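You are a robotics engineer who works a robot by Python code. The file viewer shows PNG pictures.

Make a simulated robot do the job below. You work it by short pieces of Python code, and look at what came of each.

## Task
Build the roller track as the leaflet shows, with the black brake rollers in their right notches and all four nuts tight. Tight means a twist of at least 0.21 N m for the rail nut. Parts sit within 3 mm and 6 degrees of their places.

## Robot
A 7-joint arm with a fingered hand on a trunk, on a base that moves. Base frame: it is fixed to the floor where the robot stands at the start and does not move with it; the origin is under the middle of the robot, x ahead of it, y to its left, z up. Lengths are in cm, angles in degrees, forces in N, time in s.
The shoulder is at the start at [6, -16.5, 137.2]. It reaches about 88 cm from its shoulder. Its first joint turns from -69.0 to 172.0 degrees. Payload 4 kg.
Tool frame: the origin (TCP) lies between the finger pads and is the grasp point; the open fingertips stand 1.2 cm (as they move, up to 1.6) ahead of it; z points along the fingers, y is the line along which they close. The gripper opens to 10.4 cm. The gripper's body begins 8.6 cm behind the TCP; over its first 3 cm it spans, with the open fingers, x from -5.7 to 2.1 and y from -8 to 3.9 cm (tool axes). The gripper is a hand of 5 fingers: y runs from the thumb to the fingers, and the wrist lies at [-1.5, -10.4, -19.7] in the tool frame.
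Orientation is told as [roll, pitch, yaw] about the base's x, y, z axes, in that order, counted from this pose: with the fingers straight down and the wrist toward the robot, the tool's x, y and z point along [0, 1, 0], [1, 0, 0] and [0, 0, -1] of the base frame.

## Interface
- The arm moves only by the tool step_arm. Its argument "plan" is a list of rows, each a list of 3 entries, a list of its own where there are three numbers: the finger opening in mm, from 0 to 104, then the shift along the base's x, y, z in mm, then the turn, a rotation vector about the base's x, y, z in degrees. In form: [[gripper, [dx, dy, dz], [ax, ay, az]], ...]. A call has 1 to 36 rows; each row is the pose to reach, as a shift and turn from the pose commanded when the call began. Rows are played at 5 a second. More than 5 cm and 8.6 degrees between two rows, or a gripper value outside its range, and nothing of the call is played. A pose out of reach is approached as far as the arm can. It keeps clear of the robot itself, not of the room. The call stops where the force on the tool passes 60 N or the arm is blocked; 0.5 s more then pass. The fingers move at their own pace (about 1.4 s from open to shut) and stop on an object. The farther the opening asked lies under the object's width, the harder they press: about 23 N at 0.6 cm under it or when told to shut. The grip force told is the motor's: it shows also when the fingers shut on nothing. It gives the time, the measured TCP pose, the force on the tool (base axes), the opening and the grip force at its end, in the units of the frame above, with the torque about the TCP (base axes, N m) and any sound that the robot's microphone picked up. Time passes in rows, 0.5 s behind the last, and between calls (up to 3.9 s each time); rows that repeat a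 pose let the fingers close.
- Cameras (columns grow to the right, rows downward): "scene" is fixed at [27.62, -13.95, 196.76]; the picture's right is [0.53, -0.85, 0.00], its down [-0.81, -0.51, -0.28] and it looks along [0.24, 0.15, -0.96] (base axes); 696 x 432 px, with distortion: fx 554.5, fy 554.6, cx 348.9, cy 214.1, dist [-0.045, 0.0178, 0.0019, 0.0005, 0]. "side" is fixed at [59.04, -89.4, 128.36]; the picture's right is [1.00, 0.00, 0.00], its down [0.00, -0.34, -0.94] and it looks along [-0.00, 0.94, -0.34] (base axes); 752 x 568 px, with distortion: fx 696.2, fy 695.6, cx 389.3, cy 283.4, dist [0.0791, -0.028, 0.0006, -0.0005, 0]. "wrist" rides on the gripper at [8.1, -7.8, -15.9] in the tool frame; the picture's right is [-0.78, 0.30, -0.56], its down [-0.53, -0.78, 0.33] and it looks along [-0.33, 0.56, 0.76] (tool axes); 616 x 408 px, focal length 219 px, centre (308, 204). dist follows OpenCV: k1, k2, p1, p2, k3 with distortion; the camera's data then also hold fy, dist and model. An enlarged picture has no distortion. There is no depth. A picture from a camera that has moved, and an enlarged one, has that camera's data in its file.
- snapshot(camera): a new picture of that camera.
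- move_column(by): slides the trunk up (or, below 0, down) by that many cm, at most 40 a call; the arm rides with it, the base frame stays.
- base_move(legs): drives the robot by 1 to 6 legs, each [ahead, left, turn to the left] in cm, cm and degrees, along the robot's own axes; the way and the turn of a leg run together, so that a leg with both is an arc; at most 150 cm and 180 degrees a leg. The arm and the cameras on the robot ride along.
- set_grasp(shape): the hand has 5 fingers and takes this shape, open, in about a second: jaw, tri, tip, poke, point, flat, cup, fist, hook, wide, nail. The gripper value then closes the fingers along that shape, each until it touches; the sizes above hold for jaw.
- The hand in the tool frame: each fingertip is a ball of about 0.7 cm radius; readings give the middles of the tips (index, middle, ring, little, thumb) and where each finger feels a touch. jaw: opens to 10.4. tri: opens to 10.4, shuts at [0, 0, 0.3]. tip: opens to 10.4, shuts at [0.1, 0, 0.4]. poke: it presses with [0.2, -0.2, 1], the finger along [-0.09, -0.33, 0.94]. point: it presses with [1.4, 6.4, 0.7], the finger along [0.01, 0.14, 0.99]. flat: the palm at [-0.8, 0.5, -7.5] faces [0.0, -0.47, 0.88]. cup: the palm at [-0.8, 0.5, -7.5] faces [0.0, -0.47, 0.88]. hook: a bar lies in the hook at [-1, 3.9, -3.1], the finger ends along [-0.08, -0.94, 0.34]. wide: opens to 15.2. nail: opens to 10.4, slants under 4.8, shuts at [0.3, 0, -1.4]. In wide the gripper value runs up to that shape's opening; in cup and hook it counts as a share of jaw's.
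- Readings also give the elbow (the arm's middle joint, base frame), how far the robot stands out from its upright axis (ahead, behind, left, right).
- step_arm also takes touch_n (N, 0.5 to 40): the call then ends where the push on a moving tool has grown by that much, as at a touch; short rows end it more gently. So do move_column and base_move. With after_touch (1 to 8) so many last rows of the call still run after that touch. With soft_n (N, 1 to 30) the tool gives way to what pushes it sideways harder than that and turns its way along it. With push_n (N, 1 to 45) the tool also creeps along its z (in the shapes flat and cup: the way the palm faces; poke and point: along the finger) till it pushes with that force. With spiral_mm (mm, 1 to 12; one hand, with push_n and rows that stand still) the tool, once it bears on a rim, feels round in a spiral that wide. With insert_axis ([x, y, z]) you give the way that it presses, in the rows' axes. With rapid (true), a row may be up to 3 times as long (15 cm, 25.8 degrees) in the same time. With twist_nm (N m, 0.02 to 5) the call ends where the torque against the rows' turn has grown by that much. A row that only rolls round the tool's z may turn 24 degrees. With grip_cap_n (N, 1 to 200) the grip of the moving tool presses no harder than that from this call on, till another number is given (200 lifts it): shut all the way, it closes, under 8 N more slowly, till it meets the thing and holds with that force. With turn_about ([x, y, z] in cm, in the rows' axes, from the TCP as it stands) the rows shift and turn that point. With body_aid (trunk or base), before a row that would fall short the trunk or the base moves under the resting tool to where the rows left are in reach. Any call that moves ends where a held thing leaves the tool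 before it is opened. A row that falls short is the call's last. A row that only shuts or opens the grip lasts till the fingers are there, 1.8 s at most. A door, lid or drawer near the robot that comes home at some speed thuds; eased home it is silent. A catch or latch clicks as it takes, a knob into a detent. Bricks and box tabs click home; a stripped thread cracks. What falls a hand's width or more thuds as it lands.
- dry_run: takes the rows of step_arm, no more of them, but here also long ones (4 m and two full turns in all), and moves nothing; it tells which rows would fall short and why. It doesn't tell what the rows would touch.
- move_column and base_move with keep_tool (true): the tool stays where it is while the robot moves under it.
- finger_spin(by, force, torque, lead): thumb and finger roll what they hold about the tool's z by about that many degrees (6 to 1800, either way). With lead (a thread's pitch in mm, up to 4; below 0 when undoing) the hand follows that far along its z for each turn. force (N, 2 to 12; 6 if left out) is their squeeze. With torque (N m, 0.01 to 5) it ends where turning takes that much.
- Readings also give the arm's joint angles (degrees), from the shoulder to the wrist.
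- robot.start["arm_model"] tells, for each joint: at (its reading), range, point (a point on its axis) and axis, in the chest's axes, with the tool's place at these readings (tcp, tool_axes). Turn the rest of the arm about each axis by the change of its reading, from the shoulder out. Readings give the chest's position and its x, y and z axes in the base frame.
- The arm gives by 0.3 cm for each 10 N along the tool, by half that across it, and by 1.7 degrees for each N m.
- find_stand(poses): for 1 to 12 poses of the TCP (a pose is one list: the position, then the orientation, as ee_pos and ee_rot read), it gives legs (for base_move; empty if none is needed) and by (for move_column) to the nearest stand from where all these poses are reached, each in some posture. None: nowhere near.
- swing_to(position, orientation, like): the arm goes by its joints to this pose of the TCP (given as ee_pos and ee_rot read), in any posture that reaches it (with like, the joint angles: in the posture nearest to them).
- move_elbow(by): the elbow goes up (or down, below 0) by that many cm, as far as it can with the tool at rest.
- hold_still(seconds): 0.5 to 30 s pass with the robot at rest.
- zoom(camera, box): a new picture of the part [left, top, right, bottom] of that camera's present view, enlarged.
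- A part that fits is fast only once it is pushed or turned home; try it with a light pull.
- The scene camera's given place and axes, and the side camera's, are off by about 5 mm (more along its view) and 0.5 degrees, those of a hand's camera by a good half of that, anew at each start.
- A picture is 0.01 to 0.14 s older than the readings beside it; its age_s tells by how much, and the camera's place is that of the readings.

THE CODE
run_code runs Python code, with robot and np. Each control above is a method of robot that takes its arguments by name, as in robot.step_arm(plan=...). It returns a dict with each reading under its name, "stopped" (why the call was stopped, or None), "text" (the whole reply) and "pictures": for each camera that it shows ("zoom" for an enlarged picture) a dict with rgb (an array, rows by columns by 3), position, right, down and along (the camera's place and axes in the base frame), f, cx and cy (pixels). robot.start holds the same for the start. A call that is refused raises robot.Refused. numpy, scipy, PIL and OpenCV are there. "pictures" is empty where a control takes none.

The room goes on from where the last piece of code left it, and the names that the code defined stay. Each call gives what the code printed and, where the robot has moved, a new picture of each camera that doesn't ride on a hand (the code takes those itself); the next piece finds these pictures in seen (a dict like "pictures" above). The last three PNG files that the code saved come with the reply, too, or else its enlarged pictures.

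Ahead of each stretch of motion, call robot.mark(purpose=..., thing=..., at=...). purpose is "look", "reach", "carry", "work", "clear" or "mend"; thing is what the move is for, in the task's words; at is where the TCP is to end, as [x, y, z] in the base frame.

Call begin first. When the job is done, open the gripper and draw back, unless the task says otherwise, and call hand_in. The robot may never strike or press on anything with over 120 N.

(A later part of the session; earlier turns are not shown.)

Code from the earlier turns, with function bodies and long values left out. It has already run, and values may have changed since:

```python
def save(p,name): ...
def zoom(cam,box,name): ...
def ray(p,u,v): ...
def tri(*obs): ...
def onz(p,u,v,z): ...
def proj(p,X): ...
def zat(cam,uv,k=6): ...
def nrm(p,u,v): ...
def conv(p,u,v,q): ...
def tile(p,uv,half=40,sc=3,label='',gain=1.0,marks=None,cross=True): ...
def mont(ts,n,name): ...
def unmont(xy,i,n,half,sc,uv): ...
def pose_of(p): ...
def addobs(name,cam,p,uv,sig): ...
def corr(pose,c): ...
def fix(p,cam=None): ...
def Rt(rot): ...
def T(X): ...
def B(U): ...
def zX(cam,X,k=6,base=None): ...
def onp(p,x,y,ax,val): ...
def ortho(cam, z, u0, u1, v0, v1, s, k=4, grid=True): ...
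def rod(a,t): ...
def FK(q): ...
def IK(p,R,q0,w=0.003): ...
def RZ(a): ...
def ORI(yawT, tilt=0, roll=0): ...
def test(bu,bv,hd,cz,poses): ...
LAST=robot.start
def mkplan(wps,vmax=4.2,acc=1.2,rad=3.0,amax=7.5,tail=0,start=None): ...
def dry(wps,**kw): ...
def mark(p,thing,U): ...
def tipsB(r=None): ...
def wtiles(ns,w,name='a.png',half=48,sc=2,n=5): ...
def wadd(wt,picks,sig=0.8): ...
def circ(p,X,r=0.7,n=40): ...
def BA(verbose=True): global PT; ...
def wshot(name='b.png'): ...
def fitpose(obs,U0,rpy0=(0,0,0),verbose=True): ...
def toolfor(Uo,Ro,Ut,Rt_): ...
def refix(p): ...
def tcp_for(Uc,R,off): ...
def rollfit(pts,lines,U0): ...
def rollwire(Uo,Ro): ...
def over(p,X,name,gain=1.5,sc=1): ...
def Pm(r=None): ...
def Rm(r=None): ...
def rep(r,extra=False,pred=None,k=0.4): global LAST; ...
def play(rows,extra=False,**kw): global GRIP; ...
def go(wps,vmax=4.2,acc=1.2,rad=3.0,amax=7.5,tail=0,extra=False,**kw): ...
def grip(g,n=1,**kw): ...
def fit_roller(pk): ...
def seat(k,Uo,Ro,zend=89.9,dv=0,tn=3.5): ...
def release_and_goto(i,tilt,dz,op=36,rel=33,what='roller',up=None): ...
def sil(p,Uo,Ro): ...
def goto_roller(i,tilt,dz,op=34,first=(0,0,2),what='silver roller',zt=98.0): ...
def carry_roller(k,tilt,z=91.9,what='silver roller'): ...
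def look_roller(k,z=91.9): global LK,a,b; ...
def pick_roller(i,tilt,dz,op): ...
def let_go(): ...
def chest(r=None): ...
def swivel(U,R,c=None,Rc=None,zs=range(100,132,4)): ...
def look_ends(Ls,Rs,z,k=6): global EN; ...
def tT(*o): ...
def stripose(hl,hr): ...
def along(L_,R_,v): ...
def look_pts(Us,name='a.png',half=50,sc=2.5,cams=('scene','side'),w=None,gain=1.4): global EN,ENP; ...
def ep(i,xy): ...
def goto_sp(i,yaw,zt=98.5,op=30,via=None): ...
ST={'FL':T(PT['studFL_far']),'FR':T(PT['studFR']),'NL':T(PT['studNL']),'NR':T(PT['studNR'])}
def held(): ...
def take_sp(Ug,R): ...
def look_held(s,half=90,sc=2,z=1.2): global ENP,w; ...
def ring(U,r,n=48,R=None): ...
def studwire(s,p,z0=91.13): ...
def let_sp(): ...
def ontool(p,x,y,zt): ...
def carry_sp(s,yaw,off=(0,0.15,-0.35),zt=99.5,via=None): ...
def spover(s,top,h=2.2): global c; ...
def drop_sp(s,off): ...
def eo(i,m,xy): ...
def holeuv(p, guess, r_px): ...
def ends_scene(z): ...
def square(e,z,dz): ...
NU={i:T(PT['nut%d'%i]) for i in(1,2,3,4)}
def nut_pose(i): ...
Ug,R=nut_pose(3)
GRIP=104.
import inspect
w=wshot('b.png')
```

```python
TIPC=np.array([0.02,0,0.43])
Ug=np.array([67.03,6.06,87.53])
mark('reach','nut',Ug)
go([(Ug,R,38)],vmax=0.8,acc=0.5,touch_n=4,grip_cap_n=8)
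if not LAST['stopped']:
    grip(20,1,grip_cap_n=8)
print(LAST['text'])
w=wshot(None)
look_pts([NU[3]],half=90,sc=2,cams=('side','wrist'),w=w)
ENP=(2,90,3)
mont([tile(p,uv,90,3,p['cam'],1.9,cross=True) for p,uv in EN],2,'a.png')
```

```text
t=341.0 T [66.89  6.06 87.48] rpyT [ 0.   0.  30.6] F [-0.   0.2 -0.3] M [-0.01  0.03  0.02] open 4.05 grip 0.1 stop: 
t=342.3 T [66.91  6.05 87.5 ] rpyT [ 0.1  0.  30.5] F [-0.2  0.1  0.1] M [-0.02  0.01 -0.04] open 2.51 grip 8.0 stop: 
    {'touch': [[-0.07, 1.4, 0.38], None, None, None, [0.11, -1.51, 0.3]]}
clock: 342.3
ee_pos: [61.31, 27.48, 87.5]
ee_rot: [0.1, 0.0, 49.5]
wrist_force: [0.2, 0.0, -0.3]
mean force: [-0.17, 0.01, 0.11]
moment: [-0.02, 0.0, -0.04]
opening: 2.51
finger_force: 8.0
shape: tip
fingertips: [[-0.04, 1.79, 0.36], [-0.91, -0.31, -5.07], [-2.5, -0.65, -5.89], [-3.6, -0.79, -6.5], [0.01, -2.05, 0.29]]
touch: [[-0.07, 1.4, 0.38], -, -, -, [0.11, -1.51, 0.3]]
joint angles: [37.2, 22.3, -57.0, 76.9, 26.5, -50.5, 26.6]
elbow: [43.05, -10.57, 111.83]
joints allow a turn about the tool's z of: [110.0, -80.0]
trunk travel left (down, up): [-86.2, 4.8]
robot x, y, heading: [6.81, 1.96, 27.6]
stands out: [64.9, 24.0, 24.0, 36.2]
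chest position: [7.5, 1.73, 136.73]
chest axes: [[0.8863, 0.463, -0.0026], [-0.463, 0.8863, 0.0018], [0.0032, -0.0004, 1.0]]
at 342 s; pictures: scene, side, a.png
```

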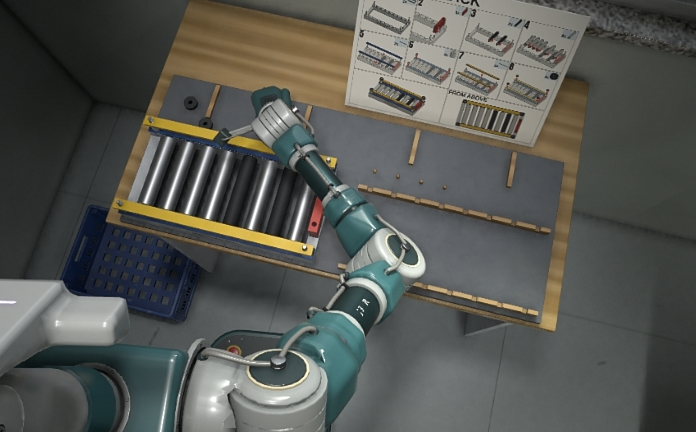

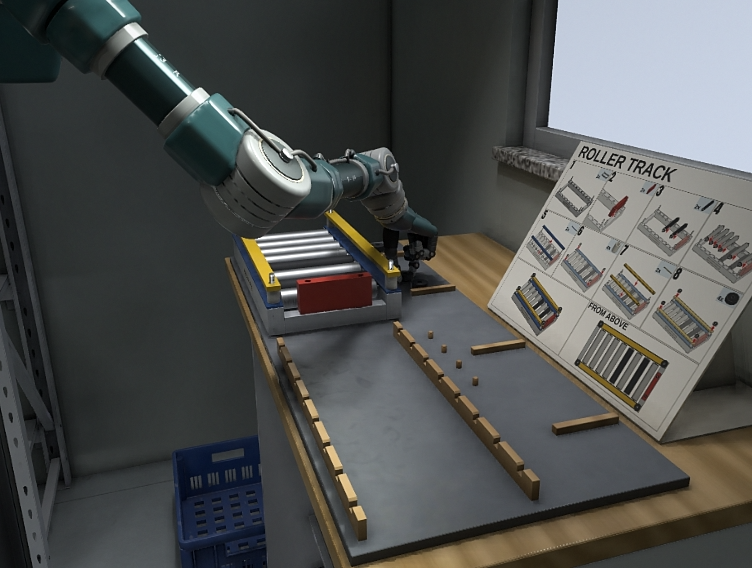

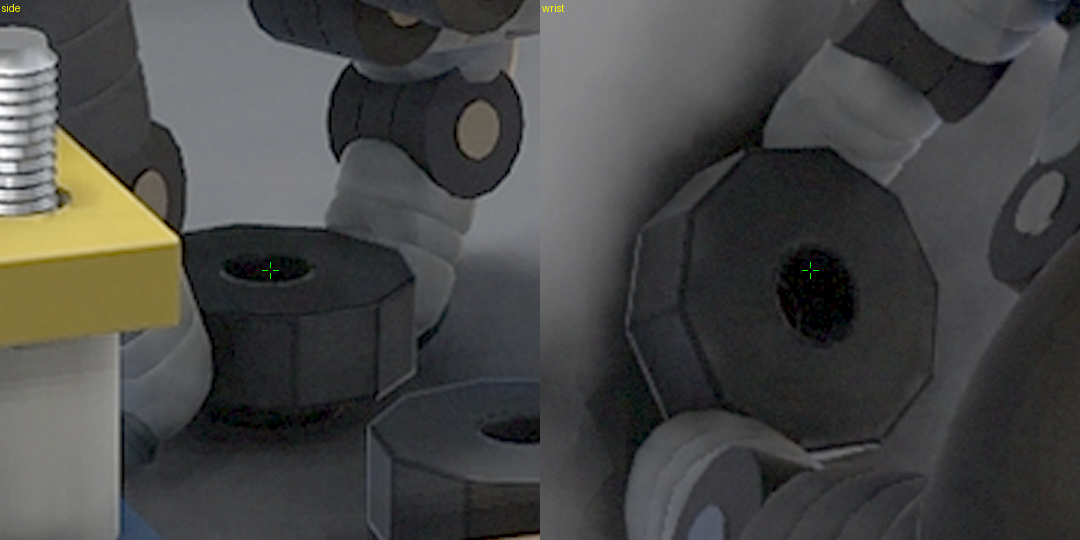

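```python
_,q=ontool(*ep(1,(817,296)),T(Pm(LAST))[2]-87.55);print(q)
NOFF=np.array([0.02,-0.06,-0.05])   # nut top centre in the tool frame
R2=ORI(50)
Uh=tcp_for(ST['FR']+[0,0,0.6+1.4],R2,NOFF)
P0=T(Pm())
wps=[(P0+[0,0,3],None,None,1.5),([66.0,3.5,98.0],ORI(35),None),([Uh[0]+0.5,Uh[1]+1,99.3],R2,None),(Uh,R2,None,1.2)]
dry(wps)
mark('carry','nut',Uh)
go(wps,vmax=3.6)
print(held(),LAST['touch'])
look_held('FR',half=110,sc=1.8,z=0.8)
```

```text
[-0.13 -0.15 -0.05]
12 every row is in reach
fingertips at the last pose, as now bent (base frame): [[59.5, 12.1, 97.1], [59.5, 9.7, 102.6], [60.9, 8.9, 103.5], [61.9, 8.4, 104.1], [58.1, 8.6, 97.2]]
t=345.2 T [58.81 -9.25 97.37] rpyT [ 0.3  0.2 50.1] F [ 0.5 -0.1  0.3] M [0.03 0.01 0.  ] open 2.4 grip 7.9 stop: 
    {'touch': [[-0.13, 1.35, 0.44], None, None, None, [0.14, -1.42, 0.34]]}
True [[-0.13, 1.35, 0.44], None, None, None, [0.14, -1.42, 0.34]]
at 345 s; pictures: scene, side, a.png
```

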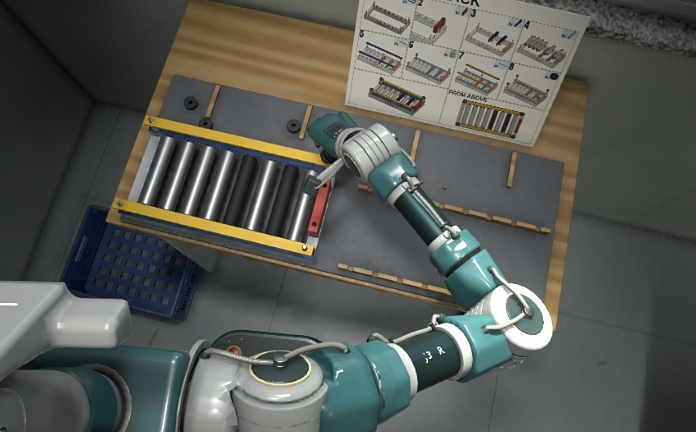

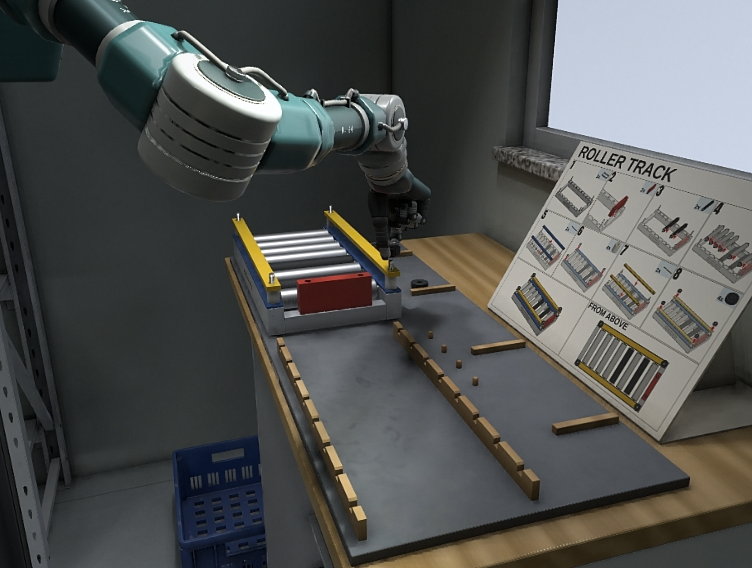

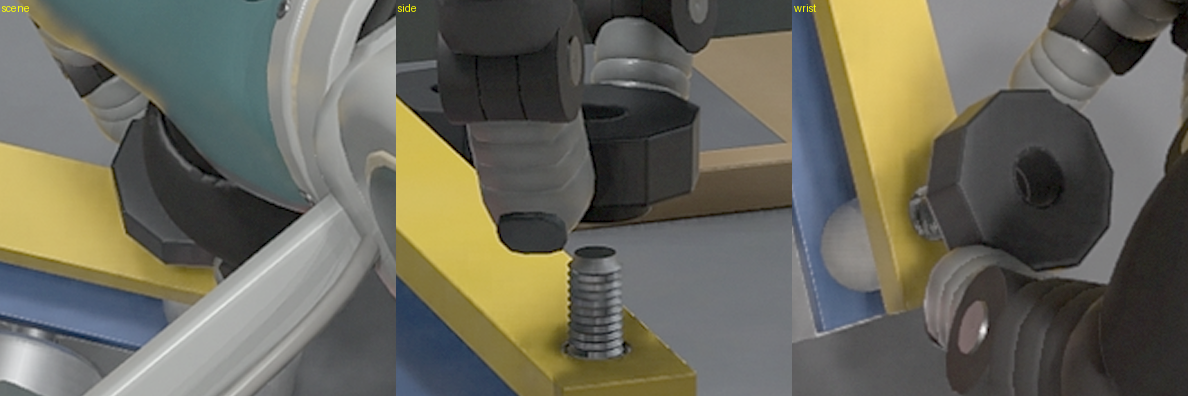

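```python
def nutwire(U,Rn=np.eye(3),ph=0,body=True):
    # U top centre (table frame), Rn table rotation, ph angle of a corner (deg)
    a=np.radians(ph+36*np.arange(11));V=np.stack([1.5*np.cos(a),1.5*np.sin(a),0*a],1);t=np.linspace(0,1,14)[:,None]
    E=np.vstack([V[i]+(V[i+1]-V[i])*t for i in range(10)]);P=[E]
    if body: P+=[E-[0,0,1.0]]+[V[i]-t*[0,0,1.0] for i in range(10)]
    b=np.linspace(0,2*np.pi,36);P+=[np.stack([.43*np.cos(b),.43*np.sin(b),0*b],1)]
    if body: P+=[np.stack([.8*np.cos(b),.8*np.sin(b),0*b-1.4],1)]
    return B(np.array(U)+np.vstack(P)@Rn.T)
def big(i,name,half=110,sc=4,gain=1.9):
    p,uv=EN[i];tile(p,uv,half,sc,p['cam'],gain,cross=False).save(name)
def eb(i,xy,half=110,sc=4):
    p,uv=EN[i];return p,uv[0]+xy[0]/sc-half,uv[1]+xy[1]/sc-half
big(0,'a.png');big(1,'b.png');big(2,'c.png')
```

```text
at 345 s; pictures: a.png, b.png, c.png
```

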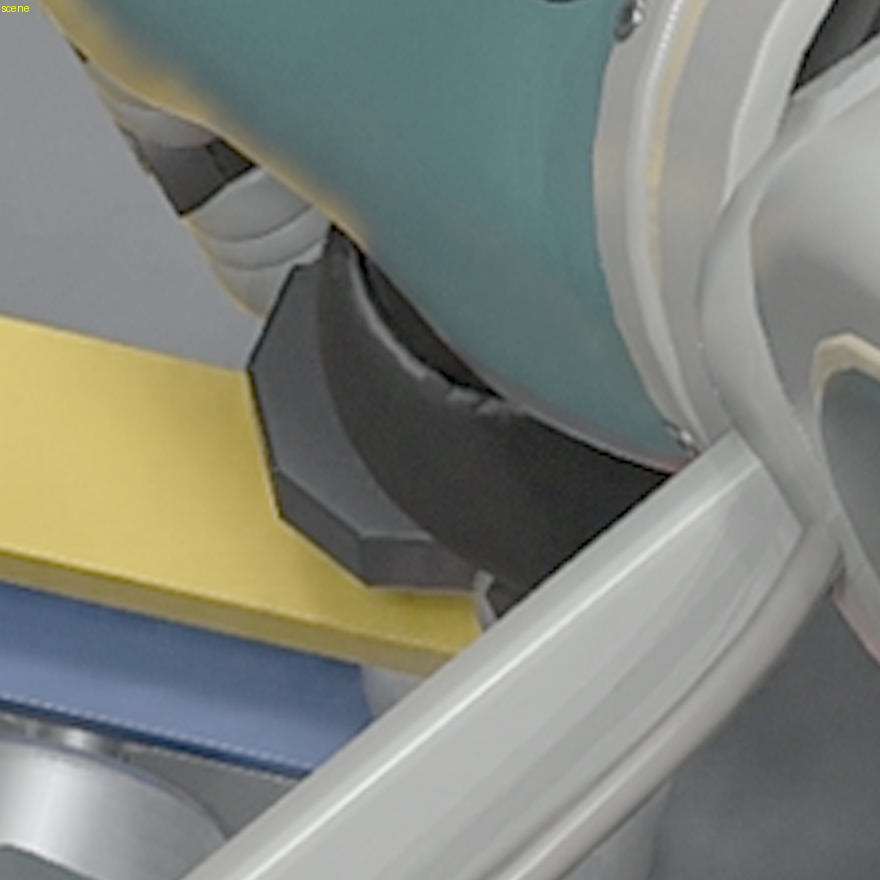

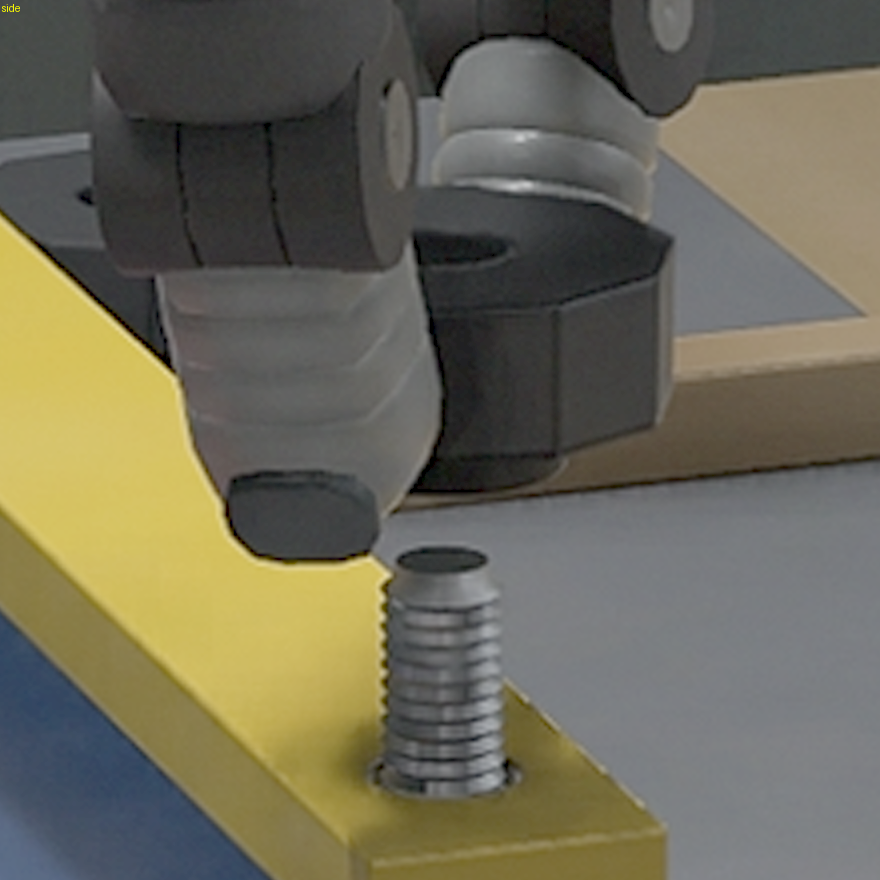

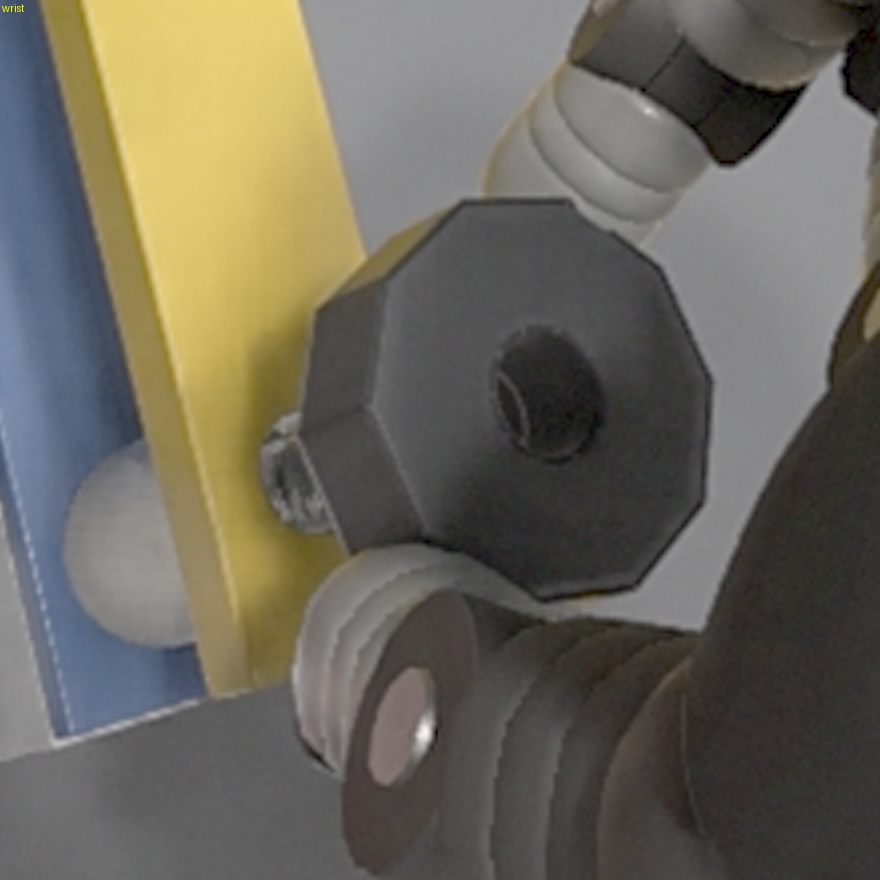

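```python
def C_(a,z=0): return [1.5*np.cos(np.radians(a)),1.5*np.sin(np.radians(a)),z]
def ob(i,lst): 
    o=[]
    for m,xy in lst:
        p,x,y=eb(i,xy);o.append((p,m,np.array([x,y])))
    return o
o_sc=ob(0,[(C_(68),(295,265)),(C_(104),(249,370)),(C_(140),(276,470)),(C_(176),(360,535)),(C_(140,-1),(279,516)),(C_(176,-1),(364,585))])
o_si=ob(1,[(C_(356),(672,237)),(C_(320),(660,273)),(C_(320,-1),(657,425)),(C_(284),(557,305)),(C_(284,-1),(558,455))])
o_w=ob(2,[(C_(68),(572,202)),(C_(104),(462,202)),(C_(140),(387,280)),(C_(176),(370,405)),(C_(212),(425,538)),(C_(284),(635,585)),(C_(320),(705,503)),(C_(356),(712,382)),(C_(32),(660,268)),(C_(140,-1),(317,313)),(C_(176,-1),(299,432)),([0,0,0],(547,394))])
U0=ST['FR']+[0,0,2]
Uf,Rf=fitpose(o_sc+o_si,U0);print('bottom',Uf+Rf@[0,0,-1.4])
Uw,Rw=fitpose(o_w,U0);print('bottom',Uw+Rw@[0,0,-1.4])
Ua,Ra=fitpose(o_w+o_sc+o_si,U0);print('bottom',Ua+Ra@[0,0,-1.4])
print('stud top from side',onp(*eb(1,(442,559)),1,-9.27), 'stud base',onp(*eb(1,(445,775)),1,-9.27))
print('nut hole from side', onp(*eb(1,(447,247)),1,Uf[1]))
print(T(Pm()),T(Pm(LAST)))
print('in tool',Rm(LAST).T@(B(Uw)-Pm(LAST)))
p=EN[2][0]
over(p,np.vstack([nutwire(Uw,Rw,32),studwire('FR',p,94.14),ring([*ST['FR'][:2],94.14],.5)]),'a.png',2.0,2)
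```

```text
pose [58.96 -9.27 97.69 -0.77  1.04 -4.48] res(cm) 0.045 0.018
bottom [58.93 -9.28 96.29]
pose [59.23 -9.2  97.49 -0.51  0.8  -4.15] res(cm) 0.034 0.014
bottom [59.21 -9.21 96.09]
pose [59.   -9.24 97.76  0.74  3.03 -3.28] res(cm) 0.107 0.043
bottom [58.92 -9.21 96.36]
stud top from side [58.94 -9.27 95.6 ] stud base [58.96 -9.27 94.15]
nut hole from side [58.98 -9.27 97.66]
[58.92 -9.24 97.47] [58.81 -9.25 97.37]
in tool [-0.29  0.31 -0.13]
at 345 s; pictures: a.png
```

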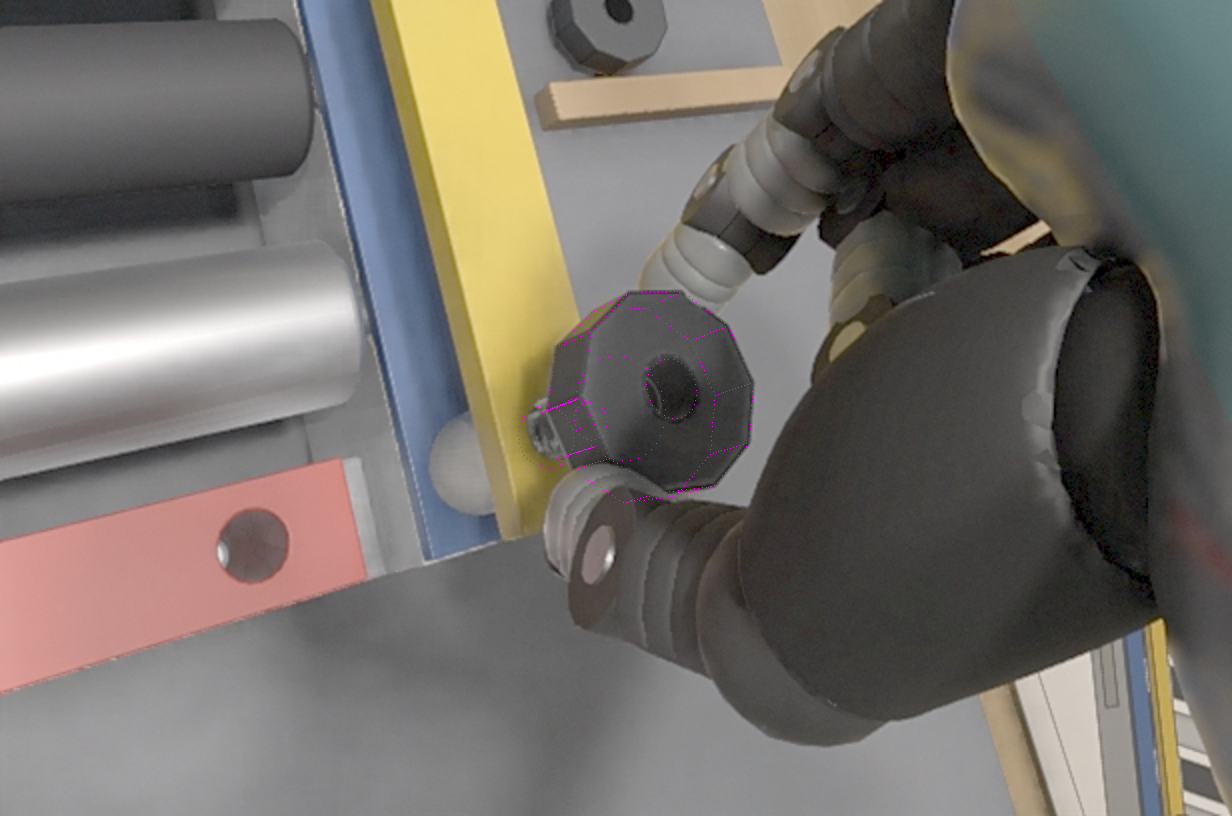

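```python
P0=T(Pm())
mark('carry','nut',P0-[0,0,0.9])
go([(P0-[0,0,1.15],None,None)],vmax=0.15,acc=0.3,touch_n=2.5)
print(LAST['text'])
look_held('FR',half=110,sc=1.8,z=0.8)
big(1,'b.png');big(2,'c.png')
```

```text
t=347.1 T [58.99 -9.16 96.38] rpyT [ 0.4  0.2 50.1] F [-0.4  0.4 -0.3] M [-0.03  0.    0.02] open 2.4 grip 8.2 stop: 
    {'touch': [[-0.07, 1.46, 0.39], None, None, None, [0.09, -1.42, 0.35]]}
clock: 347.1
ee_pos: [58.76, 10.52, 96.38]
ee_rot: [0.4, 0.2, 69.1]
wrist_force: [-0.5, 0.3, -0.3]
moment: [-0.03, -0.01, 0.02]
opening: 2.4
finger_force: 8.2
shape: tip
fingertips: [[-0.08, 1.87, 0.42], [-0.85, -0.2, -5.84], [-2.53, -0.41, -6.5], [-3.71, -0.47, -7.04], [0.01, -2.05, 0.29]]
touch: [[-0.07, 1.46, 0.39], -, -, -, [0.09, -1.42, 0.35]]
joint angles: [32.1, 55.6, -52.0, 105.9, 58.9, -48.4, -0.6]
elbow: [42.93, -28.51, 120.0]
joints allow a turn about the tool's z of: [130.0, -180.0]
trunk travel left (down, up): [-86.2, 4.8]
robot x, y, heading: [6.81, 1.96, 27.6]
stands out: [55.9, 24.0, 24.0, 52.0]
chest position: [7.42, 1.63, 136.72]
chest axes: [[0.8863, 0.4631, -0.0019], [-0.463, 0.8863, 0.003], [0.003, -0.0018, 1.0]]
at 347 s; pictures: scene, side, a.png, b.png, c.png
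```

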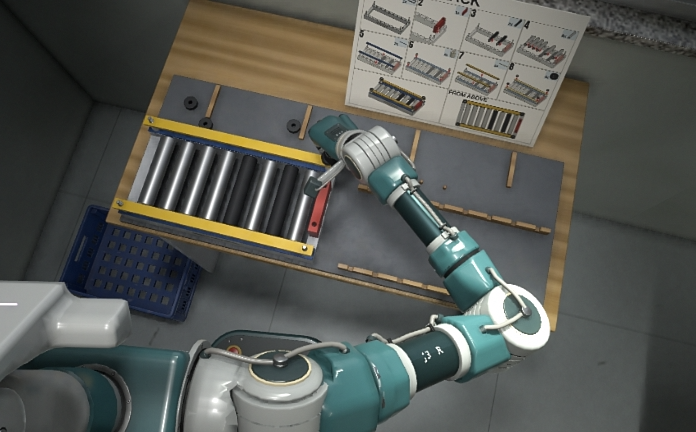

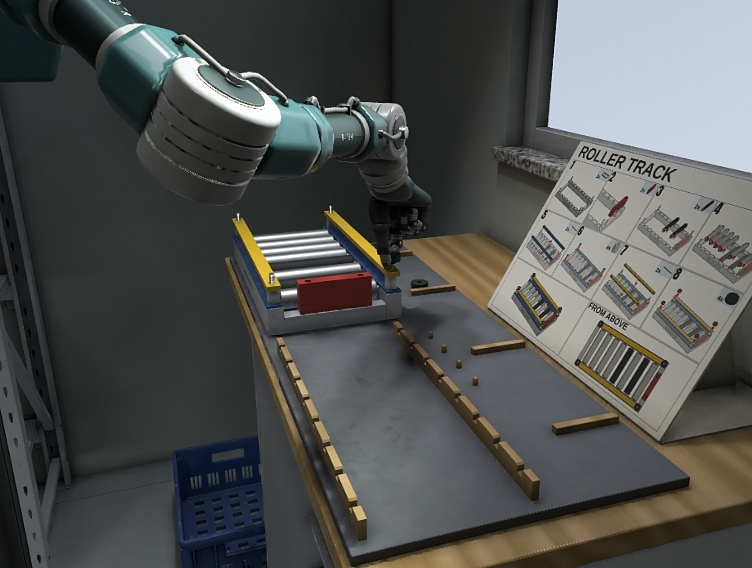

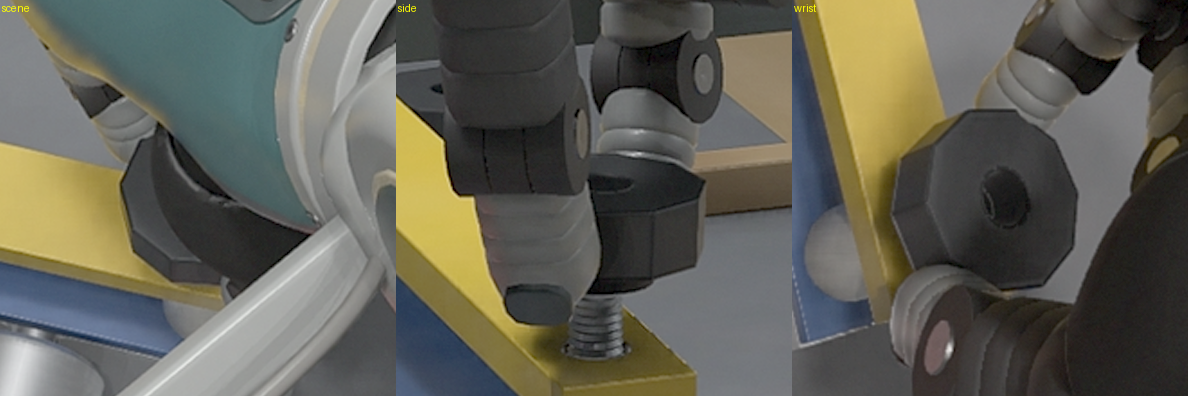

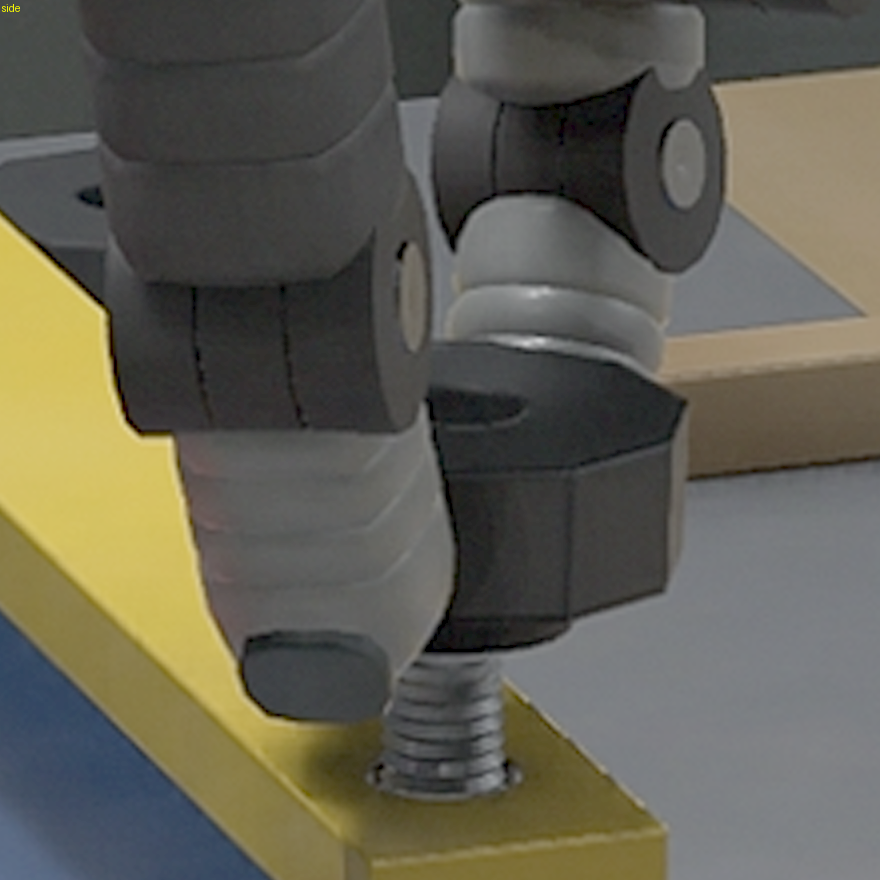

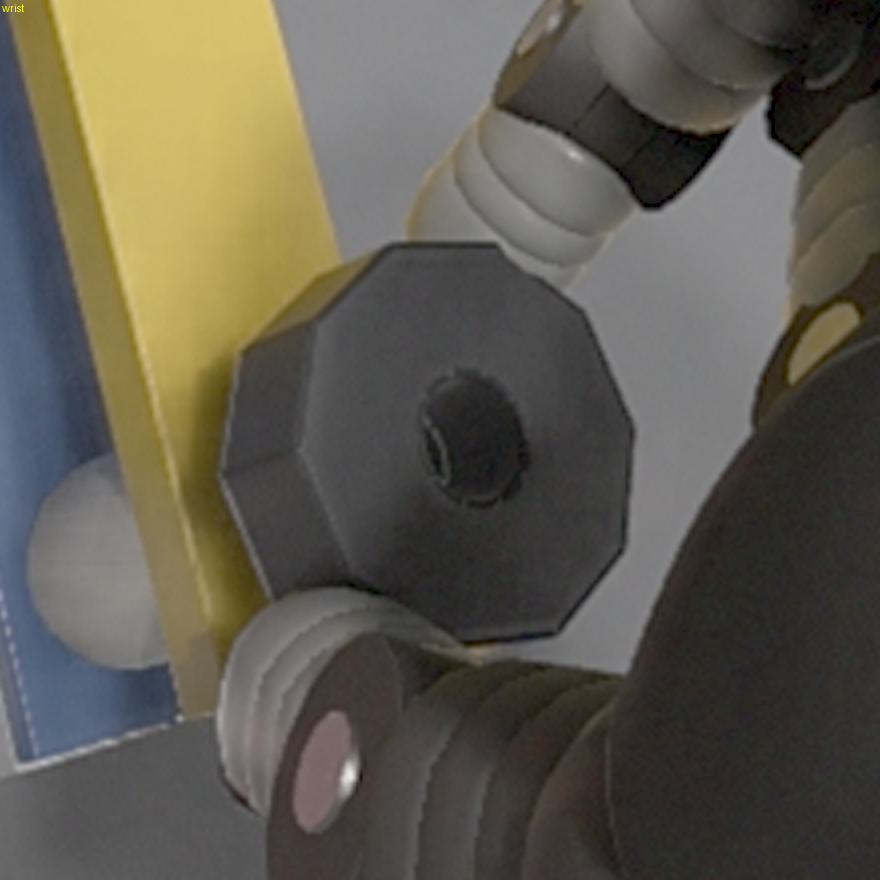

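```python
P0=T(Pm())
go([(P0-[0.03,0,0.8],None,None)],vmax=0.12,acc=0.3,touch_n=2.5)
print(LAST['text'])
look_held('FR',half=110,sc=1.8,z=0.8)
big(1,'b.png');big(2,'c.png')
```

```text
t=348.9 T [59.12 -9.25 95.93] rpyT [ 0.3  0.2 50. ] F [-0.9  1.1  0.5] M [-0.01 -0.03  0.03] open 2.39 grip 8.3 stop: stopped in row 7: the force on the tool changed by as much as was asked; the commanded pos
    {'touch': [[-0.2, 1.37, 0.36], None, None, None, [0.09, -1.48, 0.35]]}
clock: 348.9
ee_pos: [58.91, 10.48, 95.93]
ee_rot: [0.3, 0.2, 69.0]
wrist_force: [-1.2, 0.7, 0.5]
moment: [0.0, -0.03, 0.03]
opening: 2.39
finger_force: 8.3
shape: tip
fingertips: [[-0.06, 1.8, 0.39], [-0.85, -0.2, -5.84], [-2.53, -0.41, -6.5], [-3.71, -0.47, -7.04], [0.01, -2.05, 0.29]]
touch: [[-0.2, 1.37, 0.36], -, -, -, [0.09, -1.48, 0.35]]
joint angles: [31.6, 55.4, -52.2, 105.4, 58.4, -47.7, -0.8]
elbow: [43.1, -28.49, 120.08]
joints allow a turn about the tool's z of: [110.0, -180.0]
trunk travel left (down, up): [-86.3, 4.7]
robot x, y, heading: [6.81, 1.96, 27.6]
stands out: [55.8, 24.0, 24.0, 51.9]
chest position: [7.41, 1.64, 136.71]
chest axes: [[0.8863, 0.4631, -0.0018], [-0.4631, 0.8863, 0.0029], [0.0029, -0.0017, 1.0]]
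stopped in row 7: the force on the tool changed by as much as was asked; the commanded pose now lies on the row's line, as far along as the tool got
at 349 s; pictures: scene, side, a.png, b.png, c.png
```

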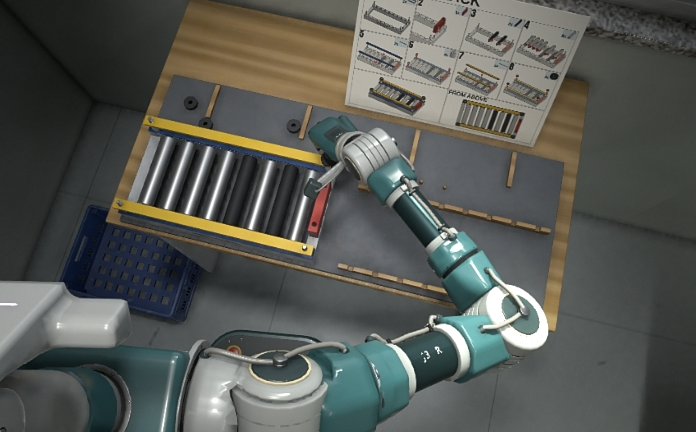

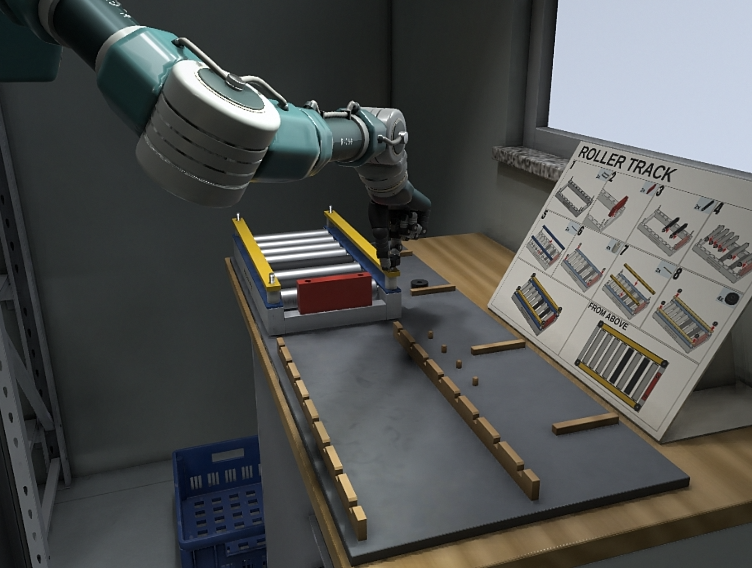

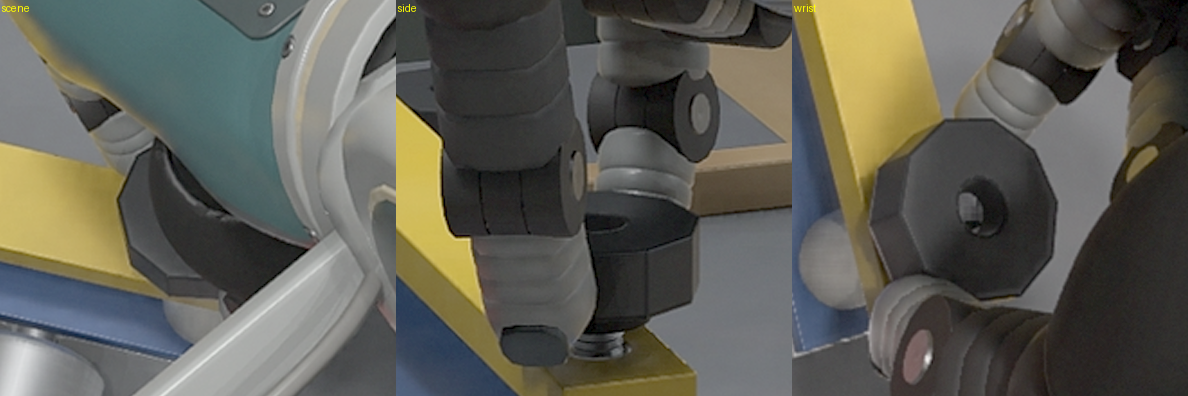

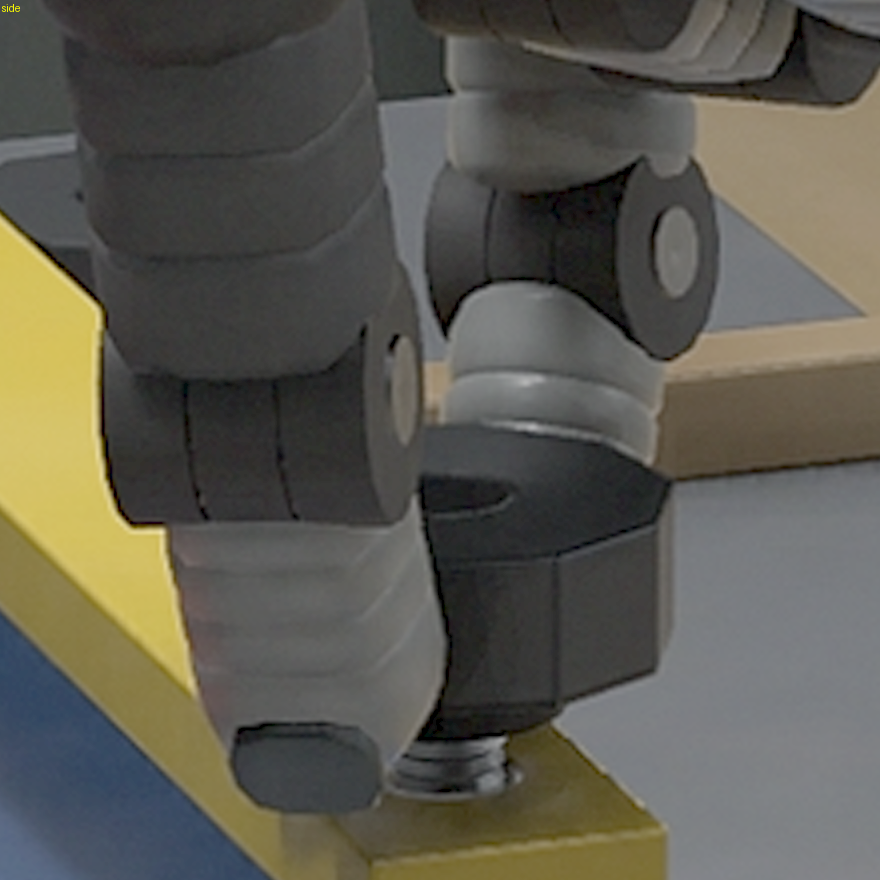

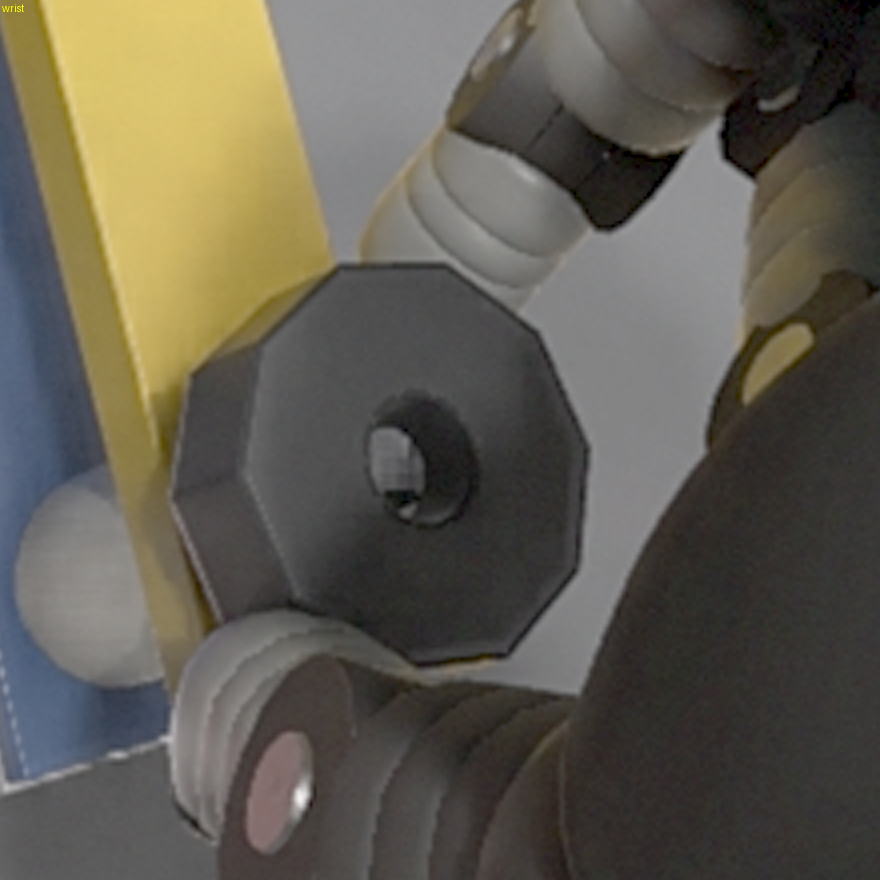

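```python
mark('work','nut',T(Pm())-[0,0,0.5])
r=robot.finger_spin(by=1800,force=6,torque=0.3,lead=1.25)
rep(r,True)
look_held('FR',half=110,sc=1.8,z=0.8)
big(1,'b.png');big(2,'c.png')
```

```text
t=408.2 T [59.04 -9.29 95.44] rpyT [ 0.3  0.2 50. ] F [1.  0.3 0.4] M [-0.03 -0.01 -0.02] open 3.33 grip 0.0 stop: 
    {'fingers rolled': 1180.0, 'strokes': 30}
clock: 408.2
ee_pos: [58.85, 10.42, 95.44]
ee_rot: [0.3, 0.2, 69.0]
wrist_force: [0.8, 0.6, 0.4]
moment: [-0.02, -0.02, -0.02]
opening: 3.33
finger_force: 0.0
shape: tip
fingertips: [[0.05, 2.3, 0.34], [-0.83, -0.3, -5.12], [-2.48, -0.58, -5.87], [-3.69, -0.62, -6.53], [-0.01, -2.43, 0.27]]
joint angles: [31.3, 55.1, -52.3, 104.9, 58.2, -47.3, -1.0]
elbow: [43.11, -28.52, 119.77]
trunk travel left (down, up): [-86.3, 4.7]
robot x, y, heading: [6.81, 1.96, 27.6]
stands out: [55.8, 24.0, 24.0, 51.8]
chest position: [7.44, 1.63, 136.72]
chest axes: [[0.8864, 0.4629, -0.002], [-0.4629, 0.8864, 0.003], [0.0031, -0.0018, 1.0]]
fingers rolled: 1180.0
strokes: 30
at 408 s; pictures: scene, side, a.png, b.png, c.png
```

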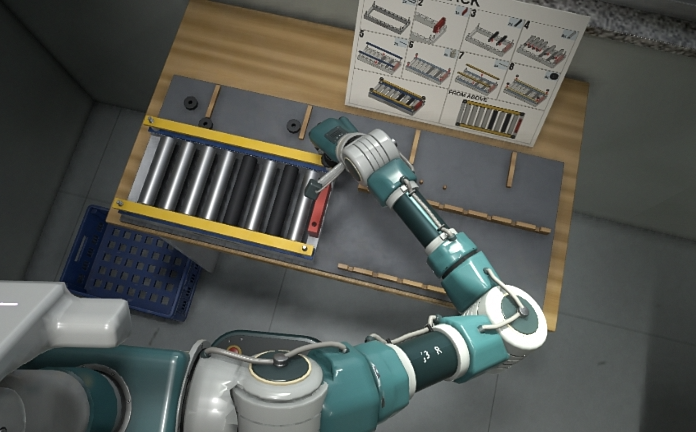

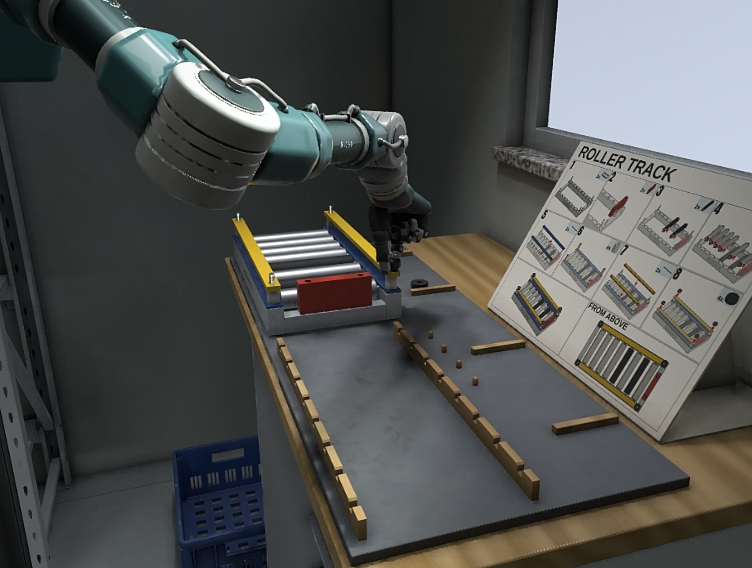

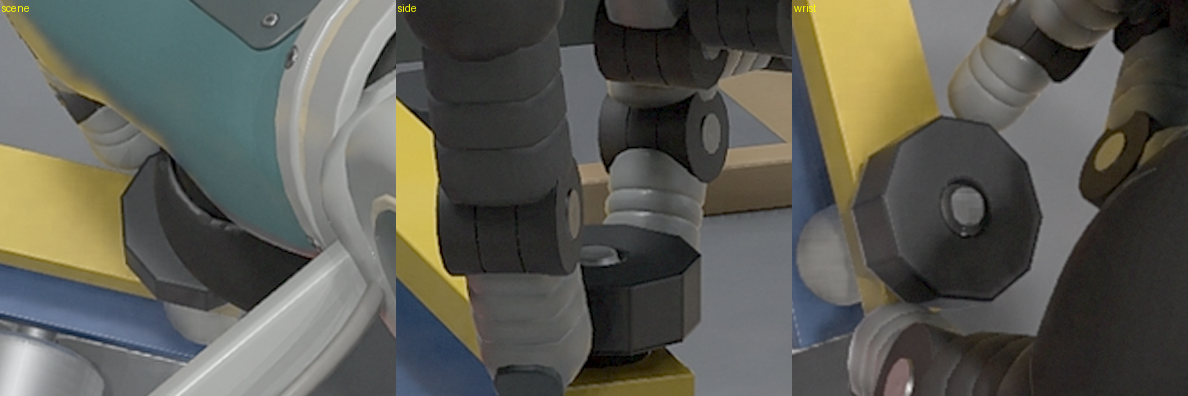

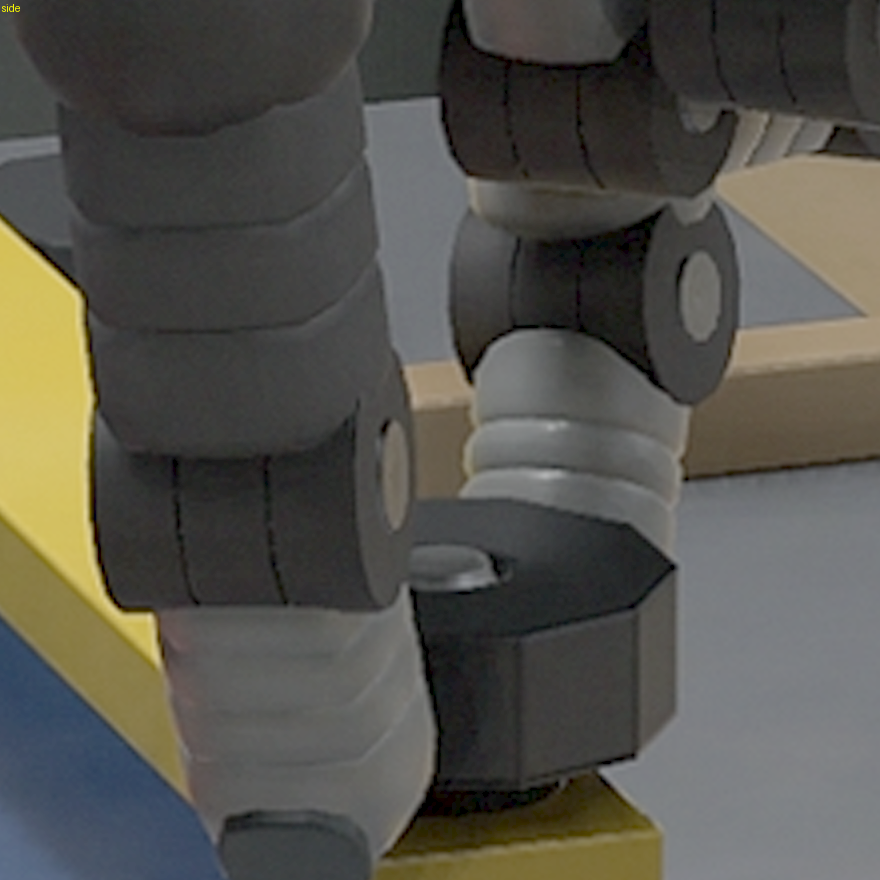

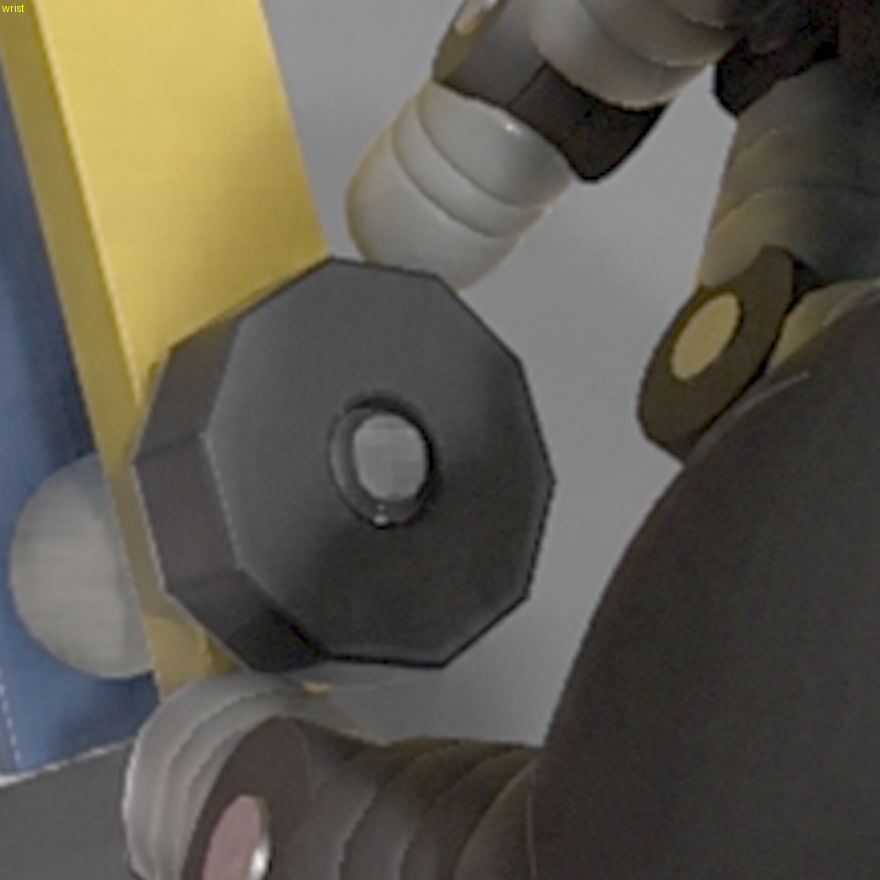

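```python
r=robot.finger_spin(by=540,force=6,torque=0.3,lead=1.5)
rep(r,True)
look_held('FR',half=110,sc=1.8,z=0.8)
big(1,'b.png');big(2,'c.png')
```

```text
t=447.2 T [ 59.9  -11.37  95.53] rpyT [ -0.4   0.2 -17.4] F [-1.4 -2.1  0.5] M [ 0.06  0.03 -0.01] open 0.02 grip 7.3 stop: the grip shut on nothing
    {'fingers rolled': 337.0, 'strokes': 6}
clock: 447.2
ee_pos: [60.34, 8.73, 95.53]
ee_rot: [-0.4, 0.2, 1.6]
wrist_force: [0.5, -1.3, 0.2]
mean force: [-0.64, -2.39, 0.5]
moment: [0.05, 0.05, -0.01]
opening: 0.02
finger_force: 7.3
shape: tip
fingertips: [[0.14, 0.03, 0.31], [-0.95, -0.27, -5.58], [-2.48, -0.41, -6.37], [-3.61, -0.61, -6.94], [-0.39, -0.72, 0.23]]
joint angles: [17.1, 34.8, -35.3, 111.5, 5.1, -87.6, 64.5]
elbow: [37.38, -21.83, 109.99]
trunk travel left (down, up): [-86.3, 4.7]
robot x, y, heading: [6.81, 1.96, 27.6]
stands out: [55.0, 24.0, 24.0, 43.1]
chest position: [7.45, 1.66, 136.72]
chest axes: [[0.8864, 0.463, -0.0021], [-0.463, 0.8864, 0.0029], [0.0032, -0.0016, 1.0]]
fingers rolled: 337.0
strokes: 6
stopped: the grip shut on nothing
at 447 s; pictures: scene, side, a.png, b.png, c.png
```

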